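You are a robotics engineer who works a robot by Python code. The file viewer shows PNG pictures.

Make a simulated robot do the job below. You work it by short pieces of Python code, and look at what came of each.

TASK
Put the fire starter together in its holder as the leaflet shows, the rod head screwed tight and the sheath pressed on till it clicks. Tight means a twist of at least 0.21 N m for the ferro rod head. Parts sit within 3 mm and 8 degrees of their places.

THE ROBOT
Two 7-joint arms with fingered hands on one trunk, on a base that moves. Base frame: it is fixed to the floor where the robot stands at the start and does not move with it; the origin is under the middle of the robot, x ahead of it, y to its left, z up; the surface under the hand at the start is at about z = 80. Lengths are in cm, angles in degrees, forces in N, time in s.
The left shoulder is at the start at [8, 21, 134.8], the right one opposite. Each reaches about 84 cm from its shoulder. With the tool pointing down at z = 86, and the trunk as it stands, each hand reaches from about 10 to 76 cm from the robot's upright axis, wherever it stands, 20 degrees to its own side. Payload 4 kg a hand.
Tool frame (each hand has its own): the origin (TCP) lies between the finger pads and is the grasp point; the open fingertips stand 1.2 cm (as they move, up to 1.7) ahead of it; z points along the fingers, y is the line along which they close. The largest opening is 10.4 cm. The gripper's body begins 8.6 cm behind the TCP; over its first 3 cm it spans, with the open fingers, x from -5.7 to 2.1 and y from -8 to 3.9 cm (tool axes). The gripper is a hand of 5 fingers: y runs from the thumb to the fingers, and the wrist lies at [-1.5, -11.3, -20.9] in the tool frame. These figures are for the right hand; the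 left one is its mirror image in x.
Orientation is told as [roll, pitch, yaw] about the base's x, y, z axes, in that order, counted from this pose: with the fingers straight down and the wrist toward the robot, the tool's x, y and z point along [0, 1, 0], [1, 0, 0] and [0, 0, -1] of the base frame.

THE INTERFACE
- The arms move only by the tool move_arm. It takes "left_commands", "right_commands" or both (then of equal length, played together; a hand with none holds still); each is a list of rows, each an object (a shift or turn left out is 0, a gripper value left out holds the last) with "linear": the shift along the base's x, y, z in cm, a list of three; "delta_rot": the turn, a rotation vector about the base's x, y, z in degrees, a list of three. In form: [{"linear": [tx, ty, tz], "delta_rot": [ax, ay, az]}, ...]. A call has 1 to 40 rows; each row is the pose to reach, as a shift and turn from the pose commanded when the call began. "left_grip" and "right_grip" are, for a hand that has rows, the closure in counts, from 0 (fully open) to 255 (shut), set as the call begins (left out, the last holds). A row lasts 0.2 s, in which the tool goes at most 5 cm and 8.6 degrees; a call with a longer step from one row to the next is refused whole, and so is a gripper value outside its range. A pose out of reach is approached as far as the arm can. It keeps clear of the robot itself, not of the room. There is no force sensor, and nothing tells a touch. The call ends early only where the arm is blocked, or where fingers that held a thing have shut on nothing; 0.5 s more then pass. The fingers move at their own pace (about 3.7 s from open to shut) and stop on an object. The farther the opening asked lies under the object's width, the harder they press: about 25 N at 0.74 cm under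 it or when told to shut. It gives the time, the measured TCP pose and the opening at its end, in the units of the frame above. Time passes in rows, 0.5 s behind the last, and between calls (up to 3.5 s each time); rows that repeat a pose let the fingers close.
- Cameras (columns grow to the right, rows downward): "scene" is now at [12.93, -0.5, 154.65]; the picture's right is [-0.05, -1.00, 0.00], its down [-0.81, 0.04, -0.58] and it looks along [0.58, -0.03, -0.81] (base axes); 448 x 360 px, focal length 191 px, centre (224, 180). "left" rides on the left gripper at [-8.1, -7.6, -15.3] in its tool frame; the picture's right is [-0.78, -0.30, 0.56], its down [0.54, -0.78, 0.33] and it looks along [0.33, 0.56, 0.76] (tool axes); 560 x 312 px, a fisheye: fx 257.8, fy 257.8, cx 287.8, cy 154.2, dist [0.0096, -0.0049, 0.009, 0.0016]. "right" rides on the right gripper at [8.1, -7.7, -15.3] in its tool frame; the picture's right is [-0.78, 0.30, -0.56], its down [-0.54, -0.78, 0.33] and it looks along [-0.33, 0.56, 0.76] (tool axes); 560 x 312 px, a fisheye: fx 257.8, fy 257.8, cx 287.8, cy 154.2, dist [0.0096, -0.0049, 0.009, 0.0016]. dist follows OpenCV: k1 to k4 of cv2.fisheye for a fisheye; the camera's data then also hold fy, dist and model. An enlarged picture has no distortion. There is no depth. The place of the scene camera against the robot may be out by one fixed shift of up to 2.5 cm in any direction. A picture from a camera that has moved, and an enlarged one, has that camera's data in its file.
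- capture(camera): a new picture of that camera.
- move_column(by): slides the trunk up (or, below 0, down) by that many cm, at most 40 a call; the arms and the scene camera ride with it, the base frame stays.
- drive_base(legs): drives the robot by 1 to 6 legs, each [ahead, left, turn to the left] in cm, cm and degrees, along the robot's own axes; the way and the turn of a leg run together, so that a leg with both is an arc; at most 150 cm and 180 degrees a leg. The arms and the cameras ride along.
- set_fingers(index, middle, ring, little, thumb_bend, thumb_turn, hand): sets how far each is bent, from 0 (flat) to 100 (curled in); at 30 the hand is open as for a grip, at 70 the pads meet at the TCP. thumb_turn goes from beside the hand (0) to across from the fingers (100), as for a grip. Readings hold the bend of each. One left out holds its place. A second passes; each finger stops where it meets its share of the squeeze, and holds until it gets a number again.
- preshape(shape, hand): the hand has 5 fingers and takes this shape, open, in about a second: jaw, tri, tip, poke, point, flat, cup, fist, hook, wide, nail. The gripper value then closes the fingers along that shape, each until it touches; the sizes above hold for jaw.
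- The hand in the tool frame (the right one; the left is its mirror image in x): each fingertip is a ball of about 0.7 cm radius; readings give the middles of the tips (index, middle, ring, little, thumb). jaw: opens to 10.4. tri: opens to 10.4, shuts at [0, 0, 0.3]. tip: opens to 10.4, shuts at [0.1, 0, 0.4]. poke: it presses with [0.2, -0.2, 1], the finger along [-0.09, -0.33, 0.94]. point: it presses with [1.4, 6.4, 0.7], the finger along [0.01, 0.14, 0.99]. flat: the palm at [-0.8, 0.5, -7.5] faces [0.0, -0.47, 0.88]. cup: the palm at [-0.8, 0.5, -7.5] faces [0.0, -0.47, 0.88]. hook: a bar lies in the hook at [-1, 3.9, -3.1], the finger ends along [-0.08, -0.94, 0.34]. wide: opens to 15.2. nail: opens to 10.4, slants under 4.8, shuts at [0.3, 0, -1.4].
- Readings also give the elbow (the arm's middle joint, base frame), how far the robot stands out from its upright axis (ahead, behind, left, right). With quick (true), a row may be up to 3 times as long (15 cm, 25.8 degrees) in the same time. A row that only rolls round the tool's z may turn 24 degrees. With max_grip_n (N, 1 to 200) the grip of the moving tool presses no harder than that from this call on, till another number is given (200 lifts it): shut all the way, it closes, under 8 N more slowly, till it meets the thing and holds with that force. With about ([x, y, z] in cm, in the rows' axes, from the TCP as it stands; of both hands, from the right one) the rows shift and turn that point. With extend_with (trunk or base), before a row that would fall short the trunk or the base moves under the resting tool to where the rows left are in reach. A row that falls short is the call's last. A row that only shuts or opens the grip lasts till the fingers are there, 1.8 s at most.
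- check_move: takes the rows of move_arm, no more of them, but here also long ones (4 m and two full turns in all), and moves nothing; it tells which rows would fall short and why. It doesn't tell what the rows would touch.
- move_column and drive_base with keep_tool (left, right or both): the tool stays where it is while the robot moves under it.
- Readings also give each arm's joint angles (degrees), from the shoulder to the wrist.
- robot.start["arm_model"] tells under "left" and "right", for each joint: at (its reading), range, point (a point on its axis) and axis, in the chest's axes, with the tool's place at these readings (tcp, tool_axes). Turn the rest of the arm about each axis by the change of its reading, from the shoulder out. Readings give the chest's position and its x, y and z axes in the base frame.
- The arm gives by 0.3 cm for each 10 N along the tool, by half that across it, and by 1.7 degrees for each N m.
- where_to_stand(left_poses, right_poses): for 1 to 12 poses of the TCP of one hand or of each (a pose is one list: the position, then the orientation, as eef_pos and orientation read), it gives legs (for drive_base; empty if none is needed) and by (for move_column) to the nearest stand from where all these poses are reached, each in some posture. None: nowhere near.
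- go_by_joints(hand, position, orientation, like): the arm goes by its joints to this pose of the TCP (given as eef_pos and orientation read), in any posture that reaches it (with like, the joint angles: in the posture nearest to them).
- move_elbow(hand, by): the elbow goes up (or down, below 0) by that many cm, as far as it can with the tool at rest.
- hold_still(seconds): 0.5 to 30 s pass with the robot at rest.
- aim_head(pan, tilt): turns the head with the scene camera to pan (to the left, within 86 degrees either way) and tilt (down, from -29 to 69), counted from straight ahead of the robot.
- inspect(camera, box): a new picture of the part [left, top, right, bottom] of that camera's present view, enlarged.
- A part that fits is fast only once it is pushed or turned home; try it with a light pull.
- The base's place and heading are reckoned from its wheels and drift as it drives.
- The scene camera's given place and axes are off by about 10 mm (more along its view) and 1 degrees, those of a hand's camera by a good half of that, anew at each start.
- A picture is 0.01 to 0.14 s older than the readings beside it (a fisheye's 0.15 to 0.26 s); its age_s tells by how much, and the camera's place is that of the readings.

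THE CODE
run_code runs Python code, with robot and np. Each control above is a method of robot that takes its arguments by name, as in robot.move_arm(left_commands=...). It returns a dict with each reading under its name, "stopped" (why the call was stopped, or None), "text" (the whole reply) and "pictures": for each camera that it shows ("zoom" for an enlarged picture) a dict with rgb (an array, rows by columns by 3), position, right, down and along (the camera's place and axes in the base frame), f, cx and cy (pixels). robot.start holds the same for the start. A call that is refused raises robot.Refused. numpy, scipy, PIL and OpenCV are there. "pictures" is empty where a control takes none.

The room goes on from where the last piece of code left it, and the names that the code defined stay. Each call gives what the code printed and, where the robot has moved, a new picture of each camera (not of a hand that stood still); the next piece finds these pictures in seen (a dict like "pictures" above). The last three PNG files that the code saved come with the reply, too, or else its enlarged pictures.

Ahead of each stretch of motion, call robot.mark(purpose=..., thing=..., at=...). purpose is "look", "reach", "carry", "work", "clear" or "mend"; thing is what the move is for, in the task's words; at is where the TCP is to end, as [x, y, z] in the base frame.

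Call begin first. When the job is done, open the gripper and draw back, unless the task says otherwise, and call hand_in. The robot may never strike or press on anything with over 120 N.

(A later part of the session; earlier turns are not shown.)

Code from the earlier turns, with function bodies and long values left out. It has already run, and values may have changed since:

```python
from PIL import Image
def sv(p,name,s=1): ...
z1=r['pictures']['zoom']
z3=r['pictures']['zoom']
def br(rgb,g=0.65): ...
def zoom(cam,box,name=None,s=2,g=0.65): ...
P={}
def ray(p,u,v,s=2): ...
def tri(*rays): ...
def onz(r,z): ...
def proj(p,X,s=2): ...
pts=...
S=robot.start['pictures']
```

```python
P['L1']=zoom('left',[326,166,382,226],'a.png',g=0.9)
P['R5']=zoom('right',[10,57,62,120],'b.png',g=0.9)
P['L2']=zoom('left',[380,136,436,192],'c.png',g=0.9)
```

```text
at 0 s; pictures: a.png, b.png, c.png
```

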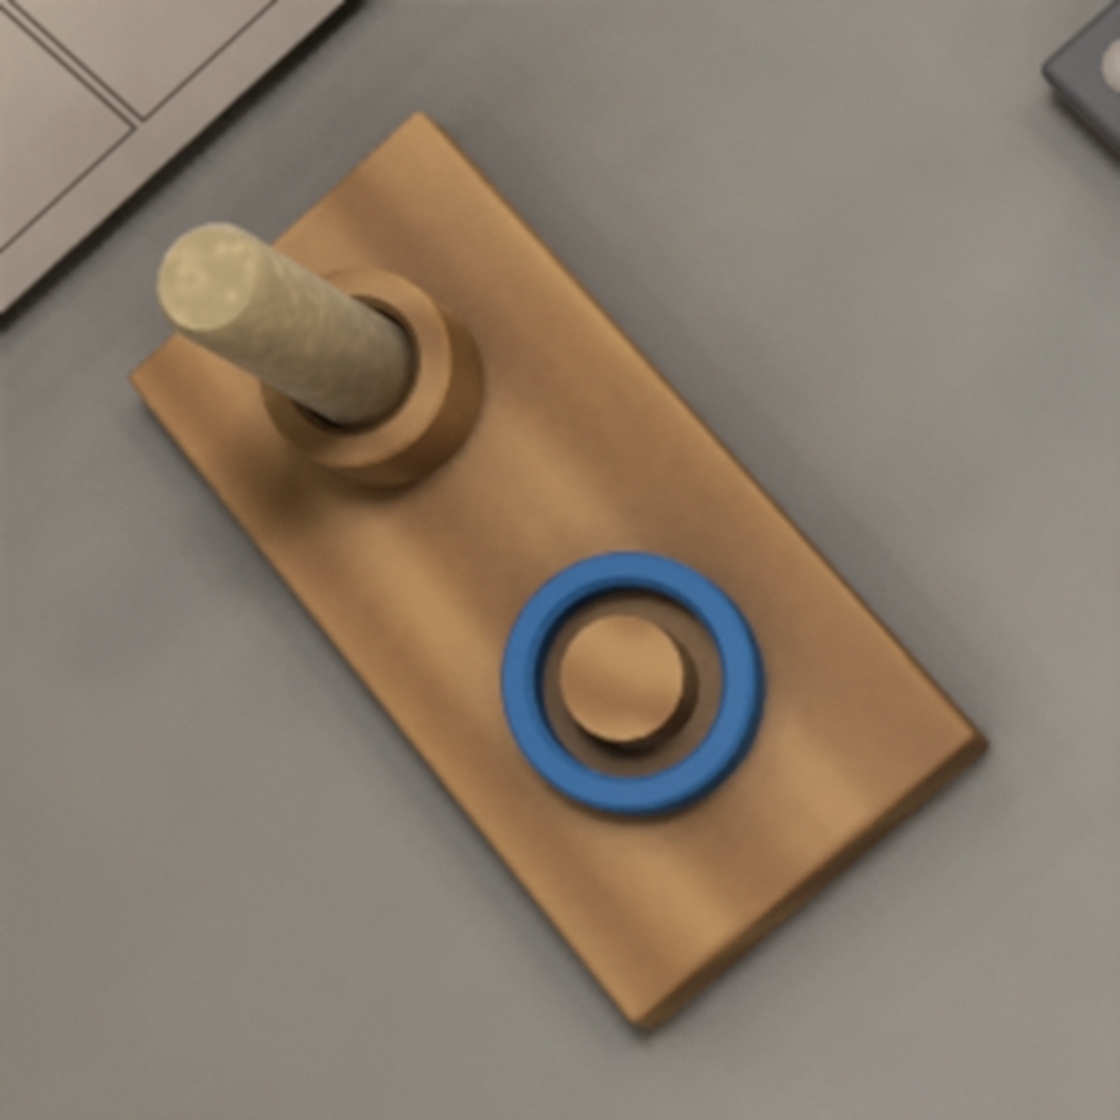

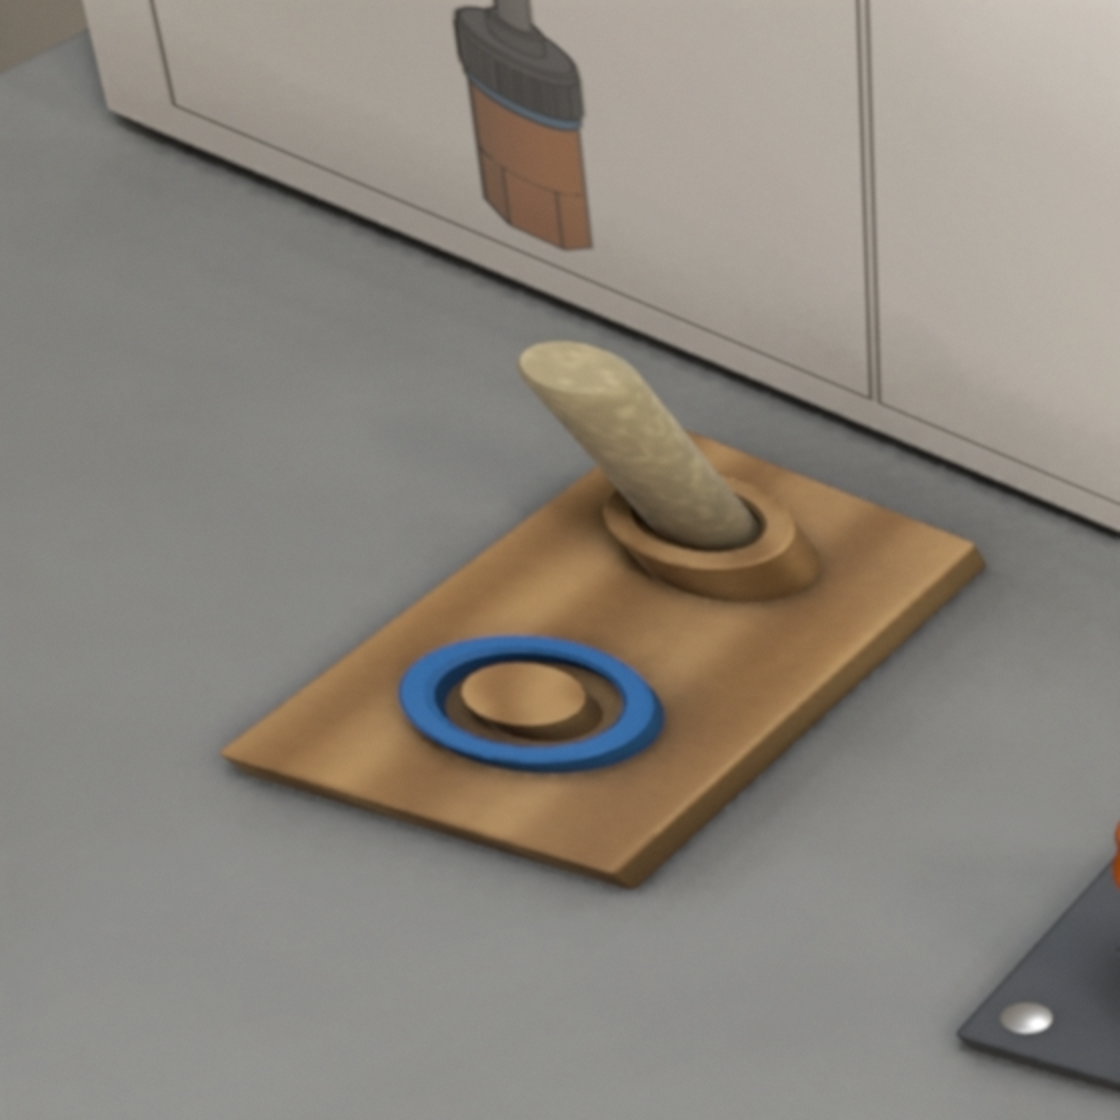

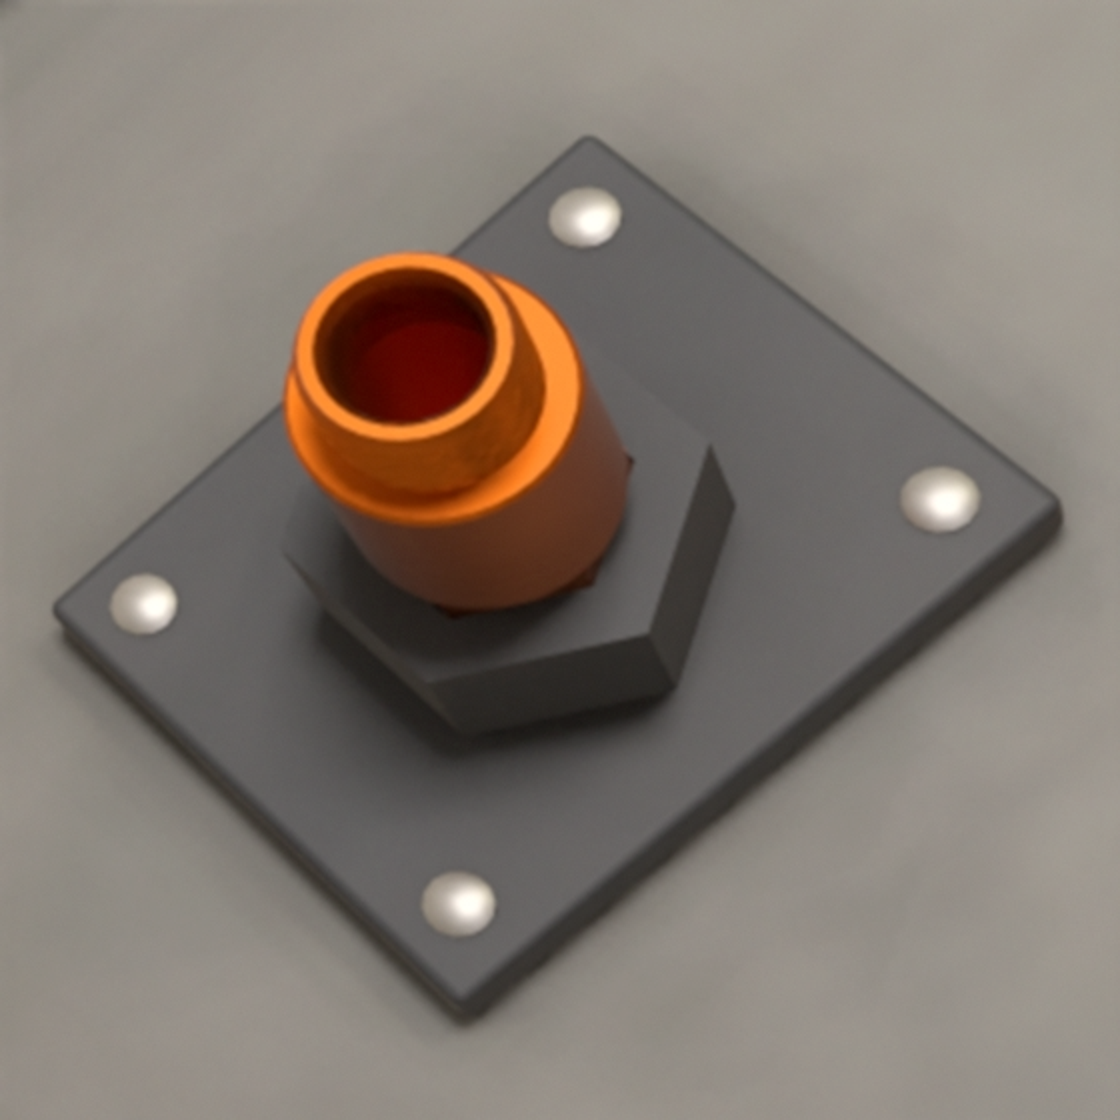

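```python
P['L3']=zoom('left',[420,0,520,135],'a.png',g=0.9)
P['R6']=zoom('right',[125,95,300,235],'b.png',g=0.9)
P['S2']=zoom('scene',[222,155,312,227],'c.png')
```

```text
at 0 s; pictures: a.png, b.png, c.png
```

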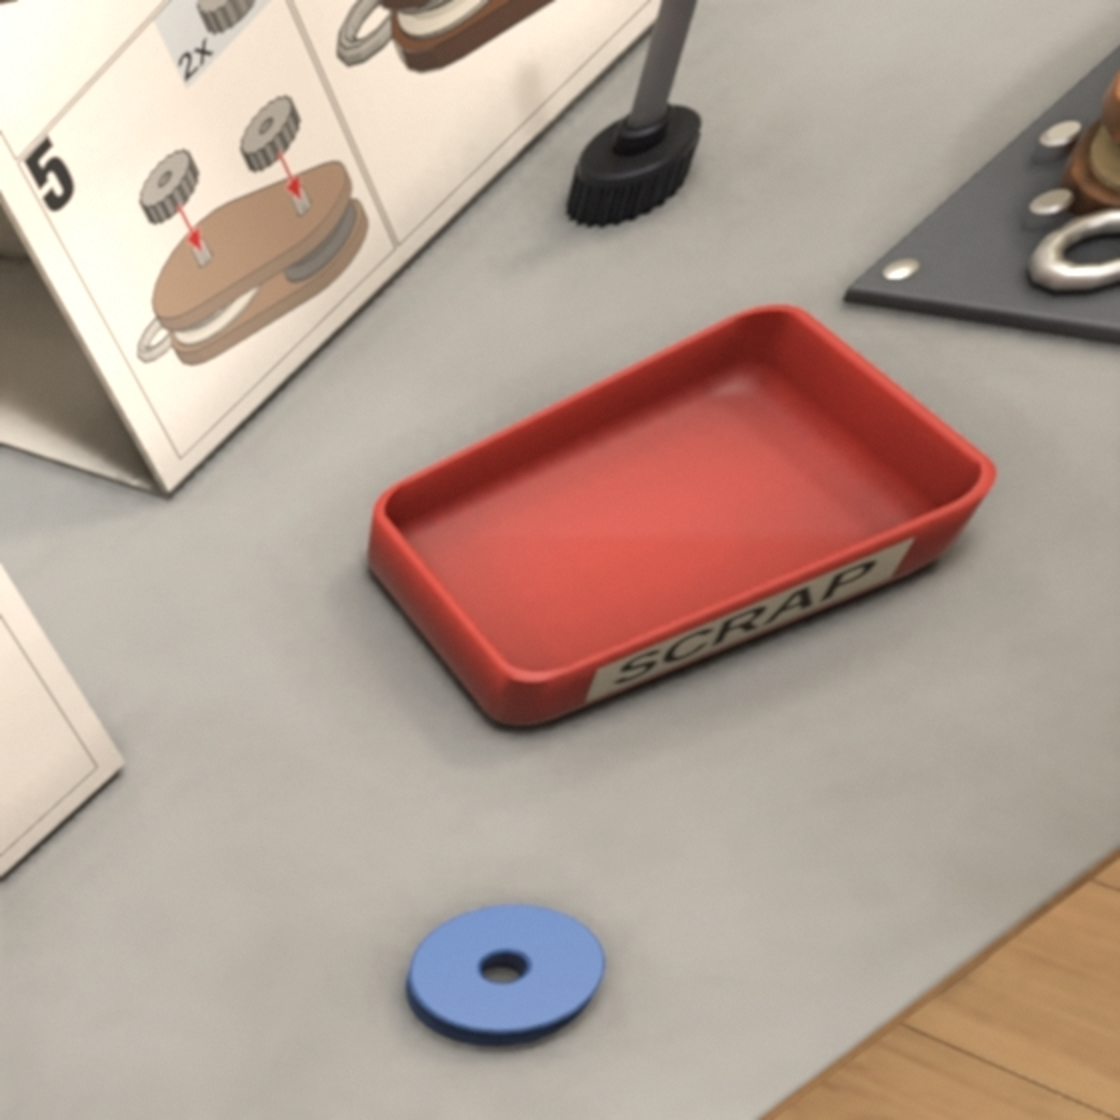

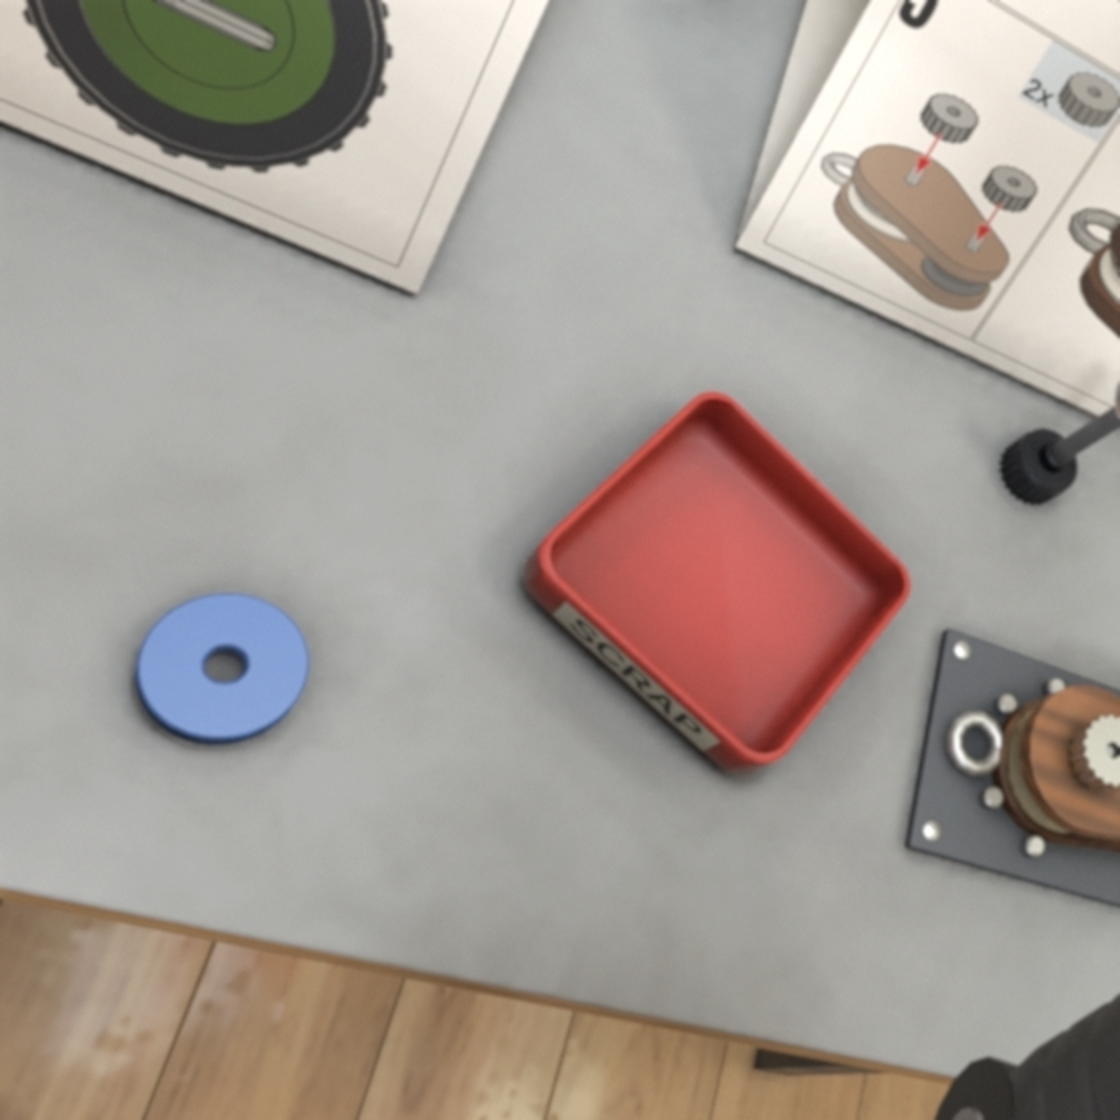

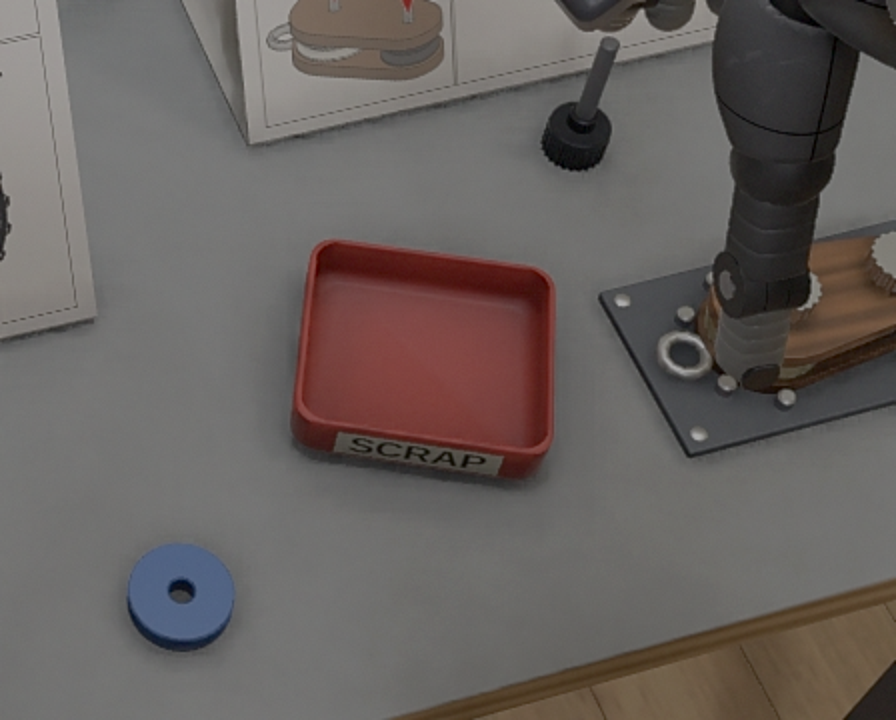

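```python
from scipy.spatial.transform import Rotation as Ro
from scipy.optimize import least_squares
P['Sz1']=z1;P['Sz3']=z3
OBS=[]  # (pic, name, u, v, sigma px)
def ob(pic,sig=1.5,**kw):
    global OBS
    for n,uv in kw.items():
        OBS[:]=[o for o in OBS if not(o[0]==pic and o[1]==n)]
        OBS.append((pic,n,uv[0],uv[1],sig))
ob('L2',sFL=(144,603),sFR=(585,217),sNR=(940,499),sNL=(459,903),top=(405,346),hA=(711,446),hB=(649,633),hC=(426,681))
ob('R1',sFR=(925,592),sNR=(749,840),sNL=(178,668),top=(425,390),hB=(437,681),hA=(657,675))
ob('S0',sFL=(513,328),sFR=(737,271),sNR=(774,423),sNL=(540,483),top=(608,255),wFR=(264,216),wFL=(87,258),wNL=(117,580),wNR=(305,532),peg=(191,451),tin=(132,217))
ob('L1',2,wFR=(419,112),wFL=(130,377),wNL=(636,1020),wNR=(979,731),peg=(621,678),tin=(208,277))
ob('R5',2,wFR=(972,543),wNR=(615,872),wNL=(222,753),peg=(523,694),tin=(570,367))
ob('L3',wheel=(504,966),b1i=(98,768),b2i=(180,459),pFL=(901,269),b1BR=(123,765),b2BL=(167,491))
ob('R6',wheel=(225,664),b1i=(399,267),b2i=(764,242),pFL=(961,650),pNL=(930,831),b1BR=(416,292),b2BL=(735,246))
ob('S2',wheel=(181,591),b1i=(77,305),b2i=(265,126),pFL=(622,300),pNL=(699,434),b1BR=(95,317),b2BL=(249,144))
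ob('R0',2,b1TR=(1028,708),b1BL=(156,745)); ob('Sz1',b1TR=(781,68),b1TL=(32,196)); ob('R4',b1TR=(226,87),b2TL=(453,156),b2TR=(960,581),b2back=(231,457)); ob('S1',b2TL=(203,181),b2TR=(747,91),b2back=(166,429))
ob('R2',3,shtop=(612,462),b2back=(815,641)); ob('Sz3',2,shtop=(118,157))
ob('R3',4,hdtop=(483,630)); ob('L3',3,hdtop=(640,145)); ob('S2',2,hdtop=(580,126))
OBS[:]=[o for o in OBS if o[1] not in('b1TL','b1BL')]
CAL={c:np.zeros(6) for c in 'LRS'}
def camR(p):
    M=np.array([p['right'],p['down'],p['along']]).T; U,_,V=np.linalg.svd(M); return U@V
def corr(p,c):
    R=camR(p); q=dict(p); R2=R@Ro.from_rotvec(np.radians(c[:3])).as_matrix()
    q['position']=np.array(p['position'])+R@c[3:]; q['right'],q['down'],q['along']=R2.T; return q
def C(n): return corr(P[n],CAL[n[0]])
def vkey(n): return (n[0],)+tuple(np.round(P[n]['position'],2))
PT={}
LEVEL=[['sFL','sFR','sNR','sNL','pFL','pNL'],['wFR','wFL','wNL','wNR'],['b1BR','b2BL'],['b1i','b2i']]
EXTRA=[]
VW={}
def bundle(show=True,vs=(0.05,0.04)):
    names=sorted({o[1] for o in OBS if len({vkey(x[0]) for x in OBS if x[1]==o[1]})>1})
    ob_=[o for o in OBS if o[1] in names]
    views=sorted({vkey(o[0]) for o in ob_})
    for n in names:
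        if n not in PT:
            os_=[o for o in ob_ if o[1]==n]; PT[n]=tri(*[ray(C(o[0]),o[2],o[3]) for o in os_])[0]
            if not 70<PT[n][2]<130: PT[n]=onz(ray(C(os_[0][0]),os_[0][2],os_[0][3]),82)
    x0=np.concatenate([CAL[c] for c in 'LRS']+[PT[n] for n in names]+[np.zeros(6*len(views))])
    pics=sorted({o[0] for o in ob_})
    grp={pc:(np.array([names.index(o[1]) for o in ob_ if o[0]==pc]),np.array([o[2:4] for o in ob_ if o[0]==pc],float),np.array([o[4] for o in ob_ if o[0]==pc],float)) for pc in pics}
    def f(x,rep=False):
        cal=dict(zip('LRS',x[:18].reshape(3,6))); X=x[18:18+3*len(names)].reshape(-1,3); V=x[18+3*len(names):].reshape(-1,6)
        r=[]
        for pc in pics:
            i,uv,sg=grp[pc]
            e=proj(corr(P[pc],cal[pc[0]]+V[views.index(vkey(pc))]),X[i])-uv
            r.append((e/sg[:,None]).ravel())
            if rep:
                for a,b,s_ in zip(i,e,sg):
                    if np.abs(b).max()>2.5*s_: print('  big',pc,names[a],b.round(1))
        for c in 'LR': r.append(cal[c]/np.array([.4,.4,.4,.35,.35,.5]))
        r.append(cal['S']/np.array([.7,.7,.7,1.5,1.5,1.8]))
        r.append((V/np.array([vs[0]]*3+[vs[1]]*3)).ravel())
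        for g in LEVEL:
            z=np.array([X[names.index(n),2] for n in g if n in names]); r.append((z-z.mean())/0.04)
        for e in EXTRA: r.append(e(cal,dict(zip(names,X))))
        return np.concatenate(r)
    s=least_squares(f,x0,loss='soft_l1',f_scale=2)
    x=s.x; cov=np.linalg.inv(s.jac.T@s.jac); sd=np.sqrt(np.diag(cov))
    for i,c in enumerate('LRS'):
        CAL[c]=x[6*i:6*i+6]; print(c,CAL[c].round(2),'+-',sd[6*i:6*i+6].round(2))
    for i,n in enumerate(names):
        PT[n]=x[18+3*i:21+3*i]
        if show is True or (show and n in show): print(n,PT[n].round(2),sd[18+3*i:21+3*i].round(2))
    for k,v in zip(views,x[18+3*len(names):].reshape(-1,6)): VW[k]=v
    f(x,True); print('cost',s.cost,len(s.fun)-len(x))
np.set_printoptions(suppress=True,precision=3,linewidth=150)
bundle()
```

```text
L [-0.08  0.48  0.13  0.02  0.21 -0.18] +- [0.25 0.26 0.24 0.31 0.31 0.37]
R [ 0.16 -0.23 -0.14  0.14 -0.05  0.15] +- [0.27 0.25 0.25 0.33 0.28 0.39]
S [ 0.9   0.3   0.31 -0.79 -1.1   2.31] +- [0.28 0.28 0.25 0.37 0.36 0.75]
b1BR [64.6  -6.4  80.88] [0.79 0.38 1.22]
b1TR [ 79.57  -3.25 107.01] [1.13 0.35 0.7 ]
b1i [64.75 -5.54 81.54] [0.8  0.37 1.21]
b2BL [ 74.43 -14.84  80.88] [1.02 0.51 1.22]
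b2TL [ 88.83 -11.52 107.28] [1.38 0.46 0.72]
b2TR [ 97.49 -52.41 107.64] [1.65 1.34 0.77]
b2back [ 93.61 -10.73  80.42] [1.75 0.5  1.54]
b2i [ 74.92 -15.68  81.55] [1.03 0.53 1.21]
hA [50.43  7.9  83.26] [0.51 0.35 1.16]
hB [48.95  9.48 83.43] [0.49 0.37 1.16]
hdtop [ 73.56 -30.9   82.23] [1.03 0.85 1.22]
pFL [ 63.82 -30.74  81.24] [0.8  0.82 1.21]
pNL [ 56.49 -32.34  81.24] [0.65 0.85 1.21]
peg [49.27 21.87 81.78] [0.51 0.58 1.22]
sFL [52.76 13.58 81.24] [0.56 0.43 1.21]
sFR [54.13  7.31 81.25] [0.58 0.35 1.21]
sNL [48.04 12.55 81.24] [0.48 0.41 1.21]
sNR [49.42  6.27 81.24] [0.5  0.34 1.21]
shtop [86.54 -7.05 86.88] [1.51 0.43 1.32]
tin [53.82 22.84 86.7 ] [0.58 0.6  1.1 ]
top [51.02  9.95 88.27] [0.51 0.37 1.05]
wFL [55.75 25.79 81.15] [0.63 0.67 1.23]
wFR [56.81 20.97 81.16] [0.65 0.57 1.23]
wNL [46.03 23.62 81.14] [0.46 0.62 1.23]
wNR [47.1  18.77 81.16] [0.47 0.52 1.23]
wheel [50.18 -8.73 81.59] [0.51 0.38 1.2 ]
cost 14.606914825664017 76
at 0 s; pictures: none, as the robot has not moved
```

```python
from PIL import ImageDraw
R0m=np.array([[0,1,0],[1,0,0],[0,0,-1.]]).T
def Rtool(o): return Ro.from_euler('xyz',o,degrees=True).as_matrix()@R0m
def ori(R): return Ro.from_matrix(R@R0m.T).as_euler('xyz',degrees=True)
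last=robot.start
def tips(h,r=None):
    r=r or last
    return np.array(r[h+'_eef_pos'])+np.array(r[h+'_fingertips'])@Rtool(r[h+'_orientation']).T
def circ(c,r,n=(0,0,1),N=48):
    n=np.array(n,float);n/=np.linalg.norm(n);a=np.cross(n,[0.3,1,0.1]);a/=np.linalg.norm(a);b=np.cross(n,a)
    t=np.linspace(0,2*np.pi,N+1)[:,None];return np.array(c)+r*(np.cos(t)*a+np.sin(t)*b)
def ball(p,c,r): return circ(c,r,np.array(c)-p['position'])
def draw(p,curves,name,g=0.85,s=2,cols=['lime','cyan','yellow','magenta','red']):
    im=Image.fromarray(br(p['rgb'],g)); im=im.resize((im.width*s,im.height*s),Image.BICUBIC); d=ImageDraw.Draw(im)
    for i,c in enumerate(curves):
        c=np.array(c)
        uv=proj(p,c,s)
        if c.ndim==1:
            u,v=uv; d.line([u-6,v,u+6,v],fill=cols[i%len(cols)]); d.line([u,v-6,u,v+6],fill=cols[i%len(cols)])
        else: d.line([tuple(x) for x in uv],fill=cols[i%len(cols)],width=1)
    if name: im.save(name)
    return im
P['Lf1']=zoom('left',[215,100,290,175]);P['Lf2']=zoom('left',[270,230,340,300])
for k,n in(('Lf1','a.png'),('Lf2','b.png')):
    p=C(k);draw(p,[ball(p,t,0.7) for t in tips('left')],n)
```

```text
at 0 s; pictures: a.png, b.png
```

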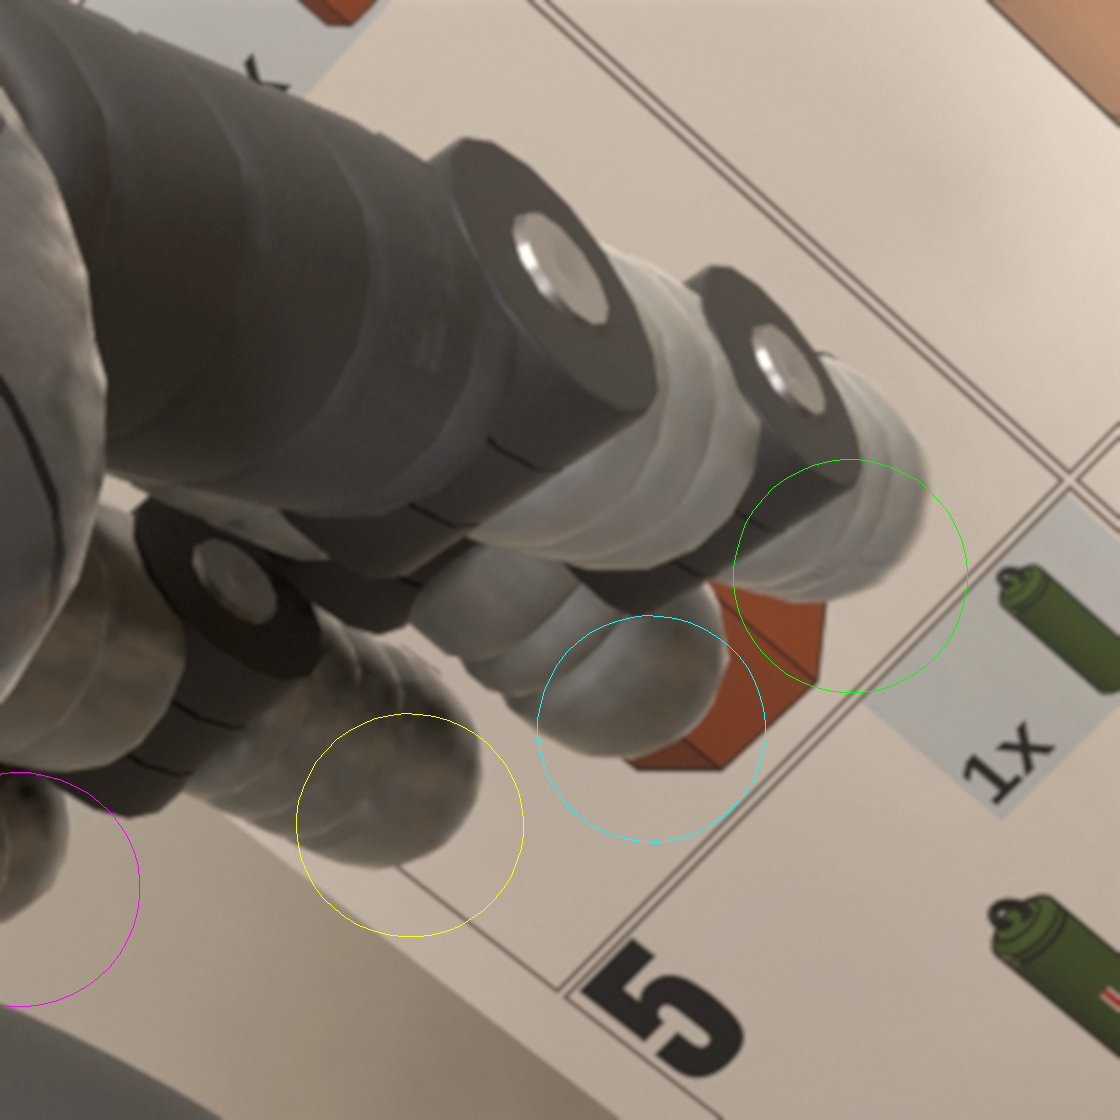

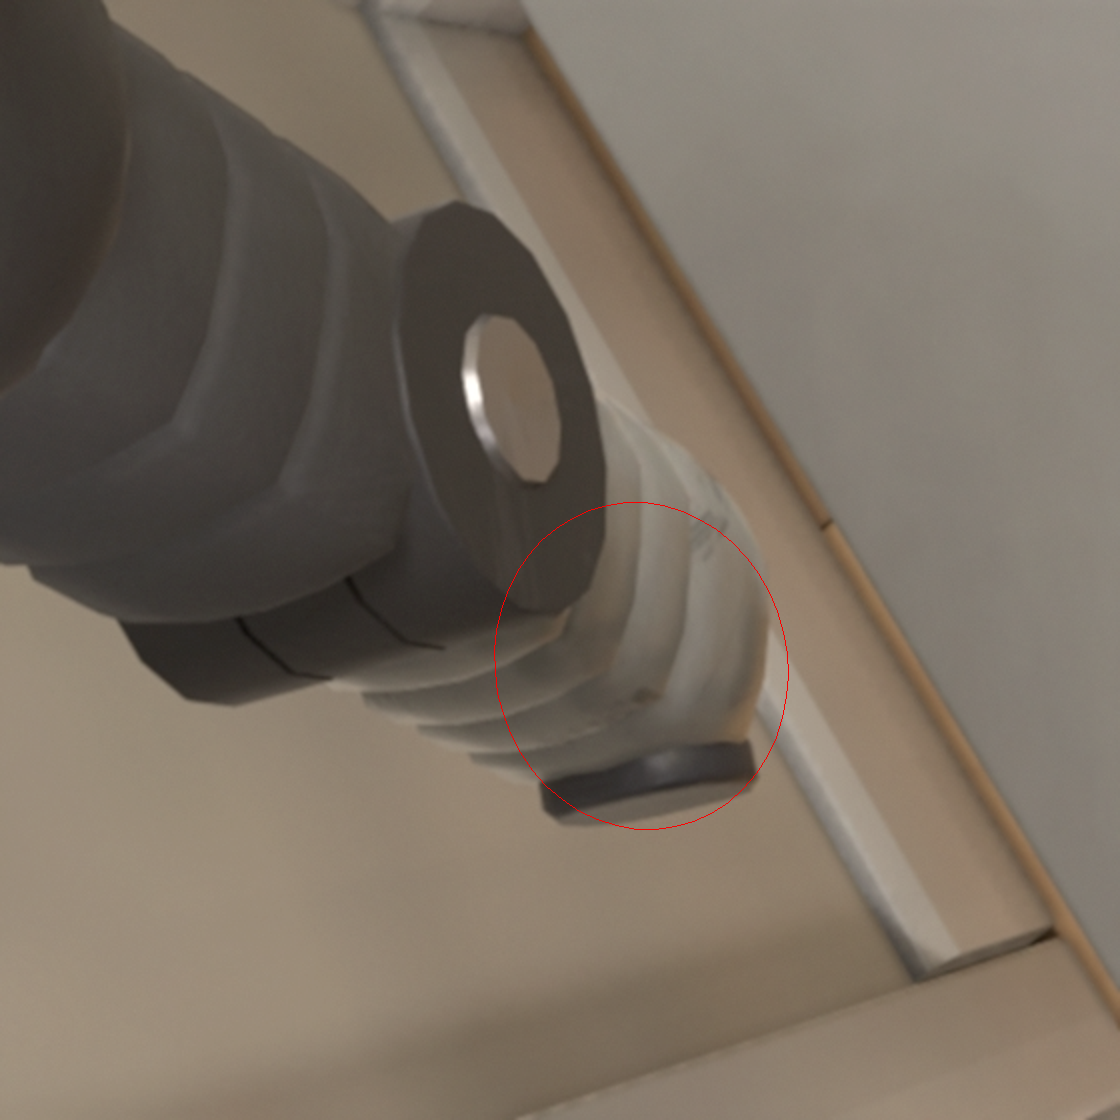

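```python
P['Rf1']=zoom('right',[290,105,365,180]);P['Rf2']=zoom('right',[235,240,305,310])
for k,n in(('Rf1','a.png'),('Rf2','b.png')):
    p=C(k);draw(p,[ball(p,t,0.7) for t in tips('right')],n)
```

```text
at 0 s; pictures: a.png, b.png
```

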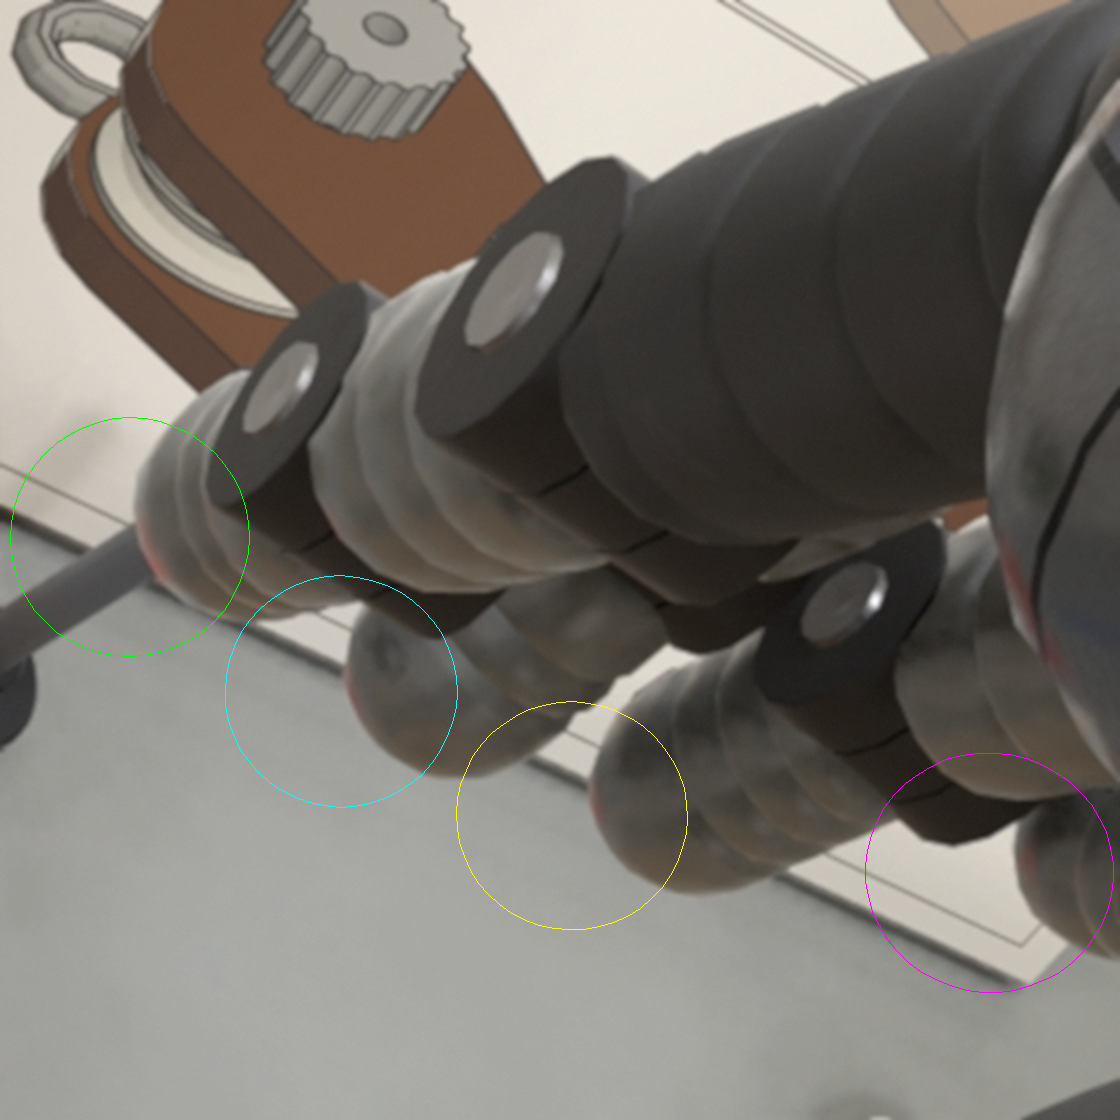

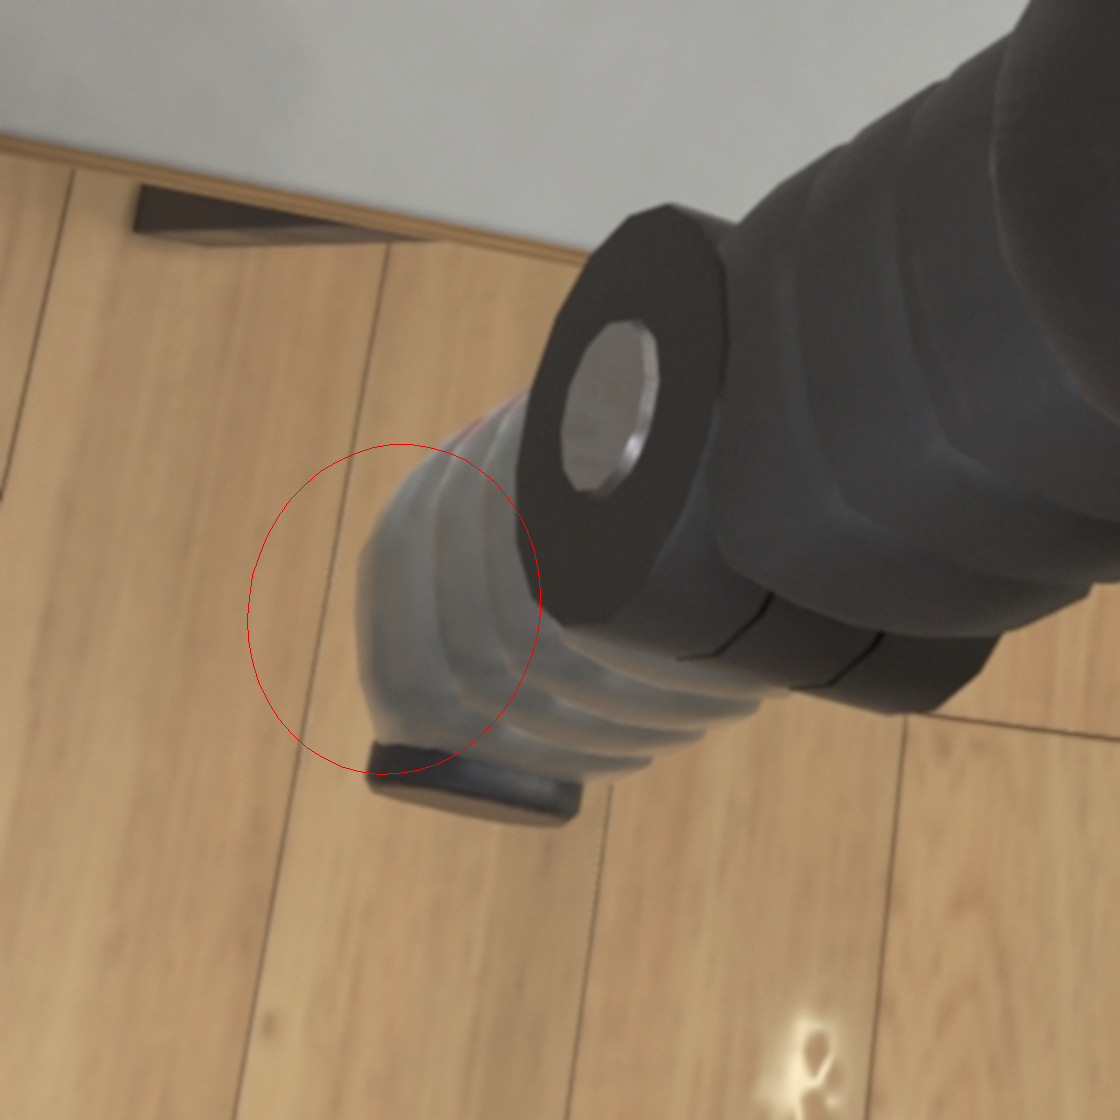

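```python
FT=[]
def ft(pic,h,r,sig,**kw):
    T=tips(h,r)
    for k,uv in kw.items(): FT.append((pic,T['imrlt'.index(k)],np.array(uv,float),sig))
ft('Lf1','left',robot.start,30,i=(810,484),m=(612,645),r=(370,757)); ft('Lf2','left',robot.start,30,t=(620,600))
ft('Rf1','right',robot.start,30,i=(254,500),m=(462,662),r=(705,779)); ft('Rf2','right',robot.start,30,t=(503,600))
def ex_ft(cal,X): return np.concatenate([(proj(corr(P[pc],cal[pc[0]]),T)-uv)/sg for pc,T,uv,sg in FT])
def ex_tab(cal,X): return np.array([(X['b1BR'][2]-80.2)/0.7])
EXTRA[:]=[ex_ft,ex_tab]
bundle()
print(ex_ft(CAL,None)*30)
def pose(h): return np.array(last[h+'_eef_pos']),Rtool(last[h+'_orientation'])
def path(h,wps,v=3.0,w=6.0,start=None,ease=True,rnd=0.0):
    """wps: list of (pos, ori or R); smooth rows through them"""
    p0,R0=start or pose(h)
    ps=[p0]+[np.array(a,float) for a,_ in wps]; Rs=[R0]
    for _,o in wps: Rs.append(Rs[-1] if o is None else (np.array(o) if np.ndim(o)==2 else Rtool(o)))
    T=[0]
    for i in range(1,len(ps)):
        T.append(T[-1]+max(np.linalg.norm(ps[i]-ps[i-1])/v,np.degrees(Ro.from_matrix(Rs[i]@Rs[i-1].T).magnitude())/w,1e-3))
    from scipy.spatial.transform import Slerp
    sl=Slerp(T,Ro.from_matrix(Rs)); ps=np.array(ps)
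    n=int(np.ceil(T[-1]))+(2 if ease and T[-1]>1.5 else 0)
    wt=np.ones(n)
    if ease and T[-1]>1.5: wt[0]=wt[-1]=1/3; wt[1]=wt[-2]=2/3
    ts=np.cumsum(wt)/wt.sum()*T[-1]; ts[-1]=T[-1]
    rows=[]
    for t in ts:
        k=min(rnd,t,T[-1]-t); tt=np.linspace(t-k,t+k,9)
        p=np.array([np.interp(tt,T,ps[:,j]).mean() for j in range(3)])
        rows.append({'linear':(p-p0).round(3).tolist(),'delta_rot':np.degrees((sl(min(t,T[-1]))*Ro.from_matrix(R0).inv()).as_rotvec()).round(3).tolist()})
    return rows
def rep(h):
    r=last; print('t',r['t'],'stop',r['stopped'],h,r[h+'_eef_pos'],r[h+'_orientation'],'gap',r[h+'_finger_gap']); print('  tips',r[h+'_fingertips'],'bend',r[h+'_bend']); print('  joints',r[h+'_joint angles'],'elbow',r[h+'_elbow'],'chest',r['chest position'])
def mv(h,rows,grip=None,**kw):
    global last
    a={h+'_commands':rows}
    if grip is not None: a[h+'_grip']=int(grip)
    last=robot.move_arm(**a,**kw); rep(h); return last
def G(gap): return int(round(255*(1-gap/10.4)))
tgt=[PT['tin'][0],PT['tin'][1]-0.2,91]
rows=path('left',[(tgt,[0,0,0])])
print(robot.check_move(left_commands=rows)['text'])
```

```text
Traceback (most recent call last):
  File "code11", line 5, in <module>
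    ft('Lf1','left',robot.start,30,i=(810,484),m=(612,645),r=(370,757)); ft('Lf2','left',robot.start,30,t=(620,600))
    ~~^^^^^^^^^^^^^^^^^^^^^^^^^^^^^^^^^^^^^^^^^^^^^^^^^^^^^^^^^^^^^^^^^
TypeError: ft() got multiple values for argument 'r'
at 0 s; pictures: none, as the robot has not moved
```

```python
FT=[]
def ft(pic,h,rd,sig,**kw):
    T=tips(h,rd)
    for k,uv in kw.items(): FT.append((pic,T['imrlt'.index(k)],np.array(uv,float),sig))
ft('Lf1','left',robot.start,30,i=(810,484),m=(612,645),r=(370,757)); ft('Lf2','left',robot.start,30,t=(620,600))
ft('Rf1','right',robot.start,30,i=(254,500),m=(462,662),r=(705,779)); ft('Rf2','right',robot.start,30,t=(503,600))
def ex_ft(cal,X): return np.concatenate([(proj(corr(P[pc],cal[pc[0]]),T)-uv)/sg for pc,T,uv,sg in FT])
def ex_tab(cal,X): return np.array([(X['b1BR'][2]-80.2)/0.7])
EXTRA[:]=[ex_ft,ex_tab]
bundle()
print(ex_ft(CAL,None)*30)
def pose(h): return np.array(last[h+'_eef_pos']),Rtool(last[h+'_orientation'])
def path(h,wps,v=3.0,w=6.0,start=None,ease=True,rnd=0.0):
    """wps: list of (pos, ori or R); smooth rows through them"""
    p0,R0=start or pose(h)
    ps=[p0]+[np.array(a,float) for a,_ in wps]; Rs=[R0]
    for _,o in wps: Rs.append(Rs[-1] if o is None else (np.array(o) if np.ndim(o)==2 else Rtool(o)))
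    T=[0]
    for i in range(1,len(ps)):
        T.append(T[-1]+max(np.linalg.norm(ps[i]-ps[i-1])/v,np.degrees(Ro.from_matrix(Rs[i]@Rs[i-1].T).magnitude())/w,1e-3))
    from scipy.spatial.transform import Slerp
    sl=Slerp(T,Ro.from_matrix(Rs)); ps=np.array(ps)
    n=int(np.ceil(T[-1]))+(2 if ease and T[-1]>1.5 else 0)
    wt=np.ones(n)
    if ease and T[-1]>1.5: wt[0]=wt[-1]=1/3; wt[1]=wt[-2]=2/3
    ts=np.cumsum(wt)/wt.sum()*T[-1]; ts[-1]=T[-1]
    rows=[]
    for t in ts:
        k=min(rnd,t,T[-1]-t); tt=np.linspace(t-k,t+k,9)
        p=np.array([np.interp(tt,T,ps[:,j]).mean() for j in range(3)])
        rows.append({'linear':(p-p0).round(3).tolist(),'delta_rot':np.degrees((sl(min(t,T[-1]))*Ro.from_matrix(R0).inv()).as_rotvec()).round(3).tolist()})
    return rows
def rep(h):
    r=last; print('t',r['t'],'stop',r['stopped'],h,r[h+'_eef_pos'],r[h+'_orientation'],'gap',r[h+'_finger_gap']); print('  tips',r[h+'_fingertips'],'bend',r[h+'_bend']); print('  joints',r[h+'_joint angles'],'elbow',r[h+'_elbow'],'chest',r['chest position'])
def mv(h,rows,grip=None,**kw):
    global last
    a={h+'_commands':rows}
    if grip is not None: a[h+'_grip']=int(grip)
    last=robot.move_arm(**a,**kw); rep(h); return last
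def G(gap): return int(round(255*(1-gap/10.4)))
tgt=[PT['tin'][0],PT['tin'][1]-0.2,91]
rows=path('left',[(tgt,[0,0,0])])
print(robot.check_move(left_commands=rows)['text'])
```

```text
L [-0.26  0.52  0.18  0.18  0.62  0.2 ] +- [0.23 0.23 0.16 0.11 0.12 0.18]
R [ 0.1  -0.42 -0.19 -0.42  0.12  0.43] +- [0.24 0.23 0.18 0.11 0.11 0.18]
S [ 0.73  0.19  0.29 -0.94 -0.76  2.74] +- [0.27 0.25 0.17 0.31 0.3  0.23]
b1BR [64.24 -6.05 80.38] [0.33 0.14 0.46]
b1TR [ 79.28  -2.93 106.37] [0.52 0.14 0.35]
b1i [64.38 -5.2  81.04] [0.33 0.14 0.46]
b2BL [ 74.02 -14.45  80.39] [0.41 0.21 0.46]
b2TL [ 88.54 -11.17 106.59] [0.7  0.18 0.4 ]
b2TR [ 97.25 -51.98 106.86] [0.94 0.69 0.51]
b2back [ 93.2  -10.33  79.81] [1.13 0.23 1.01]
b2i [ 74.51 -15.28  81.05] [0.42 0.21 0.47]
hA [50.11  8.19 82.8 ] [0.23 0.11 0.44]
hB [48.63  9.76 82.97] [0.22 0.12 0.44]
hdtop [ 73.15 -30.43  81.74] [0.45 0.35 0.51]
pFL [ 63.45 -30.28  80.78] [0.34 0.32 0.46]
pNL [ 56.17 -31.9   80.79] [0.28 0.32 0.46]
peg [48.93 22.13 81.34] [0.24 0.2  0.48]
sFL [52.42 13.86 80.78] [0.26 0.14 0.46]
sFR [53.79  7.61 80.79] [0.26 0.12 0.46]
sNL [47.72 12.83 80.79] [0.22 0.14 0.46]
sNR [49.1   6.57 80.79] [0.23 0.11 0.46]
shtop [86.17 -6.68 86.27] [0.96 0.2  0.85]
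tin [53.48 23.09 86.23] [0.26 0.2  0.44]
top [50.71 10.23 87.78] [0.22 0.11 0.39]
wFL [55.38 26.04 80.71] [0.3  0.23 0.49]
wFR [56.45 21.23 80.71] [0.3  0.2  0.49]
wNL [45.7  23.88 80.71] [0.23 0.21 0.49]
wNR [46.76 19.04 80.72] [0.23 0.18 0.48]
wheel [49.86 -8.39 81.13] [0.23 0.13 0.46]
cost 18.05325926652378 93
[  7.824   7.957   4.611   4.443   1.779  -8.614  -5.468   3.171 -12.918   2.496 -10.221  -2.251 -20.775   7.339  11.603  -1.651]
every row is in reach
left fingertips at the last pose, as now bent (base frame): [[59.1, 22.3, 90.8], [59.2, 24.0, 90.7], [59.3, 25.7, 91.1], [59.0, 27.2, 93.0], [47.4, 22.9, 90.9]]
at 0 s; pictures: scene
```

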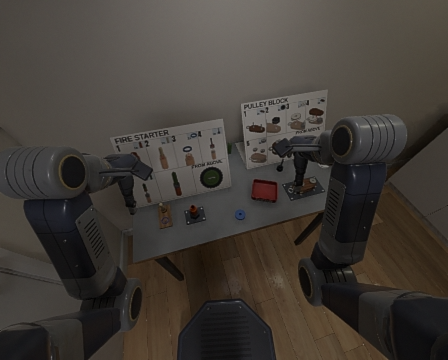

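```python
robot.mark(purpose='reach',thing='tinder stick',at=[53.5,22.9,85.9])
last=robot.preshape(shape='tri',hand='left'); rep('left')
mv('left',path('left',[([53.4,22.9,90],[0,0,0])]),grip=G(3.6))
```

```text
t 0.9 stop None left [42.6, 19.95, 113.18] [-0.1, 0.1, 0.0] gap 10.21
  tips [[-0.82, 5.83, 0.29], [0.88, 5.93, 0.43], [2.48, -0.77, -4.92], [3.56, -0.93, -5.46], [0.02, -5.92, 0.19]] bend [31.0, 30.0, 92.0, 92.0, 30.0, 97.0]
  joints [5.5, 24.8, -4.9, 127.4, 2.5, -115.1, 1.5] elbow [18.69, 22.39, 106.49] chest [0.38, -0.07, 134.75]
t 4.3 stop None left [53.16, 22.82, 89.99] [0.0, 0.1, -0.1] gap 3.48
  tips [[-0.77, 2.47, 0.37], [0.91, 2.55, 0.39], [2.55, -0.7, -5.51], [3.7, -0.73, -6.28], [-0.03, -2.54, 0.25]] bend [56.0, 56.0, 95.0, 96.0, 57.0, 100.0]
  joints [8.2, 12.2, -3.1, 85.6, 4.2, -60.9, -5.8] elbow [12.35, 21.49, 105.39] chest [0.38, -0.06, 134.75]
at 4 s; pictures: scene, left
```

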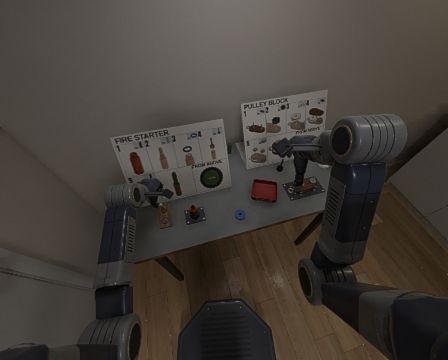

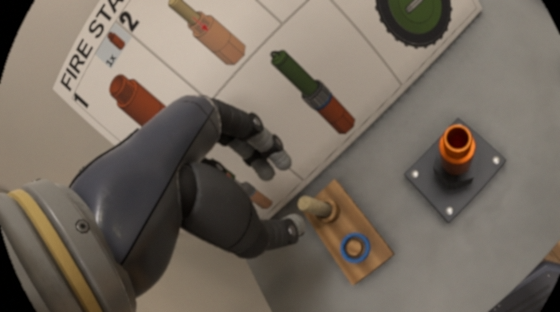

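```python
RD={}
RD['L4']=last
P['L4']=zoom('left',[290,175,400,290],'a.png',g=0.9)
P['L5']=zoom('left',[403,115,508,225],'b.png',g=0.9)
P['Lf3']=zoom('left',[225,135,345,255]); p=C('Lf3');draw(p,[ball(p,t,0.7) for t in tips('left')],'c.png')
print(P['L4']['position'],P['L4']['along'])
```

```text
[ 45.52  14.56 105.48] [ 0.553  0.334 -0.763]
at 4 s; pictures: a.png, b.png, c.png
```

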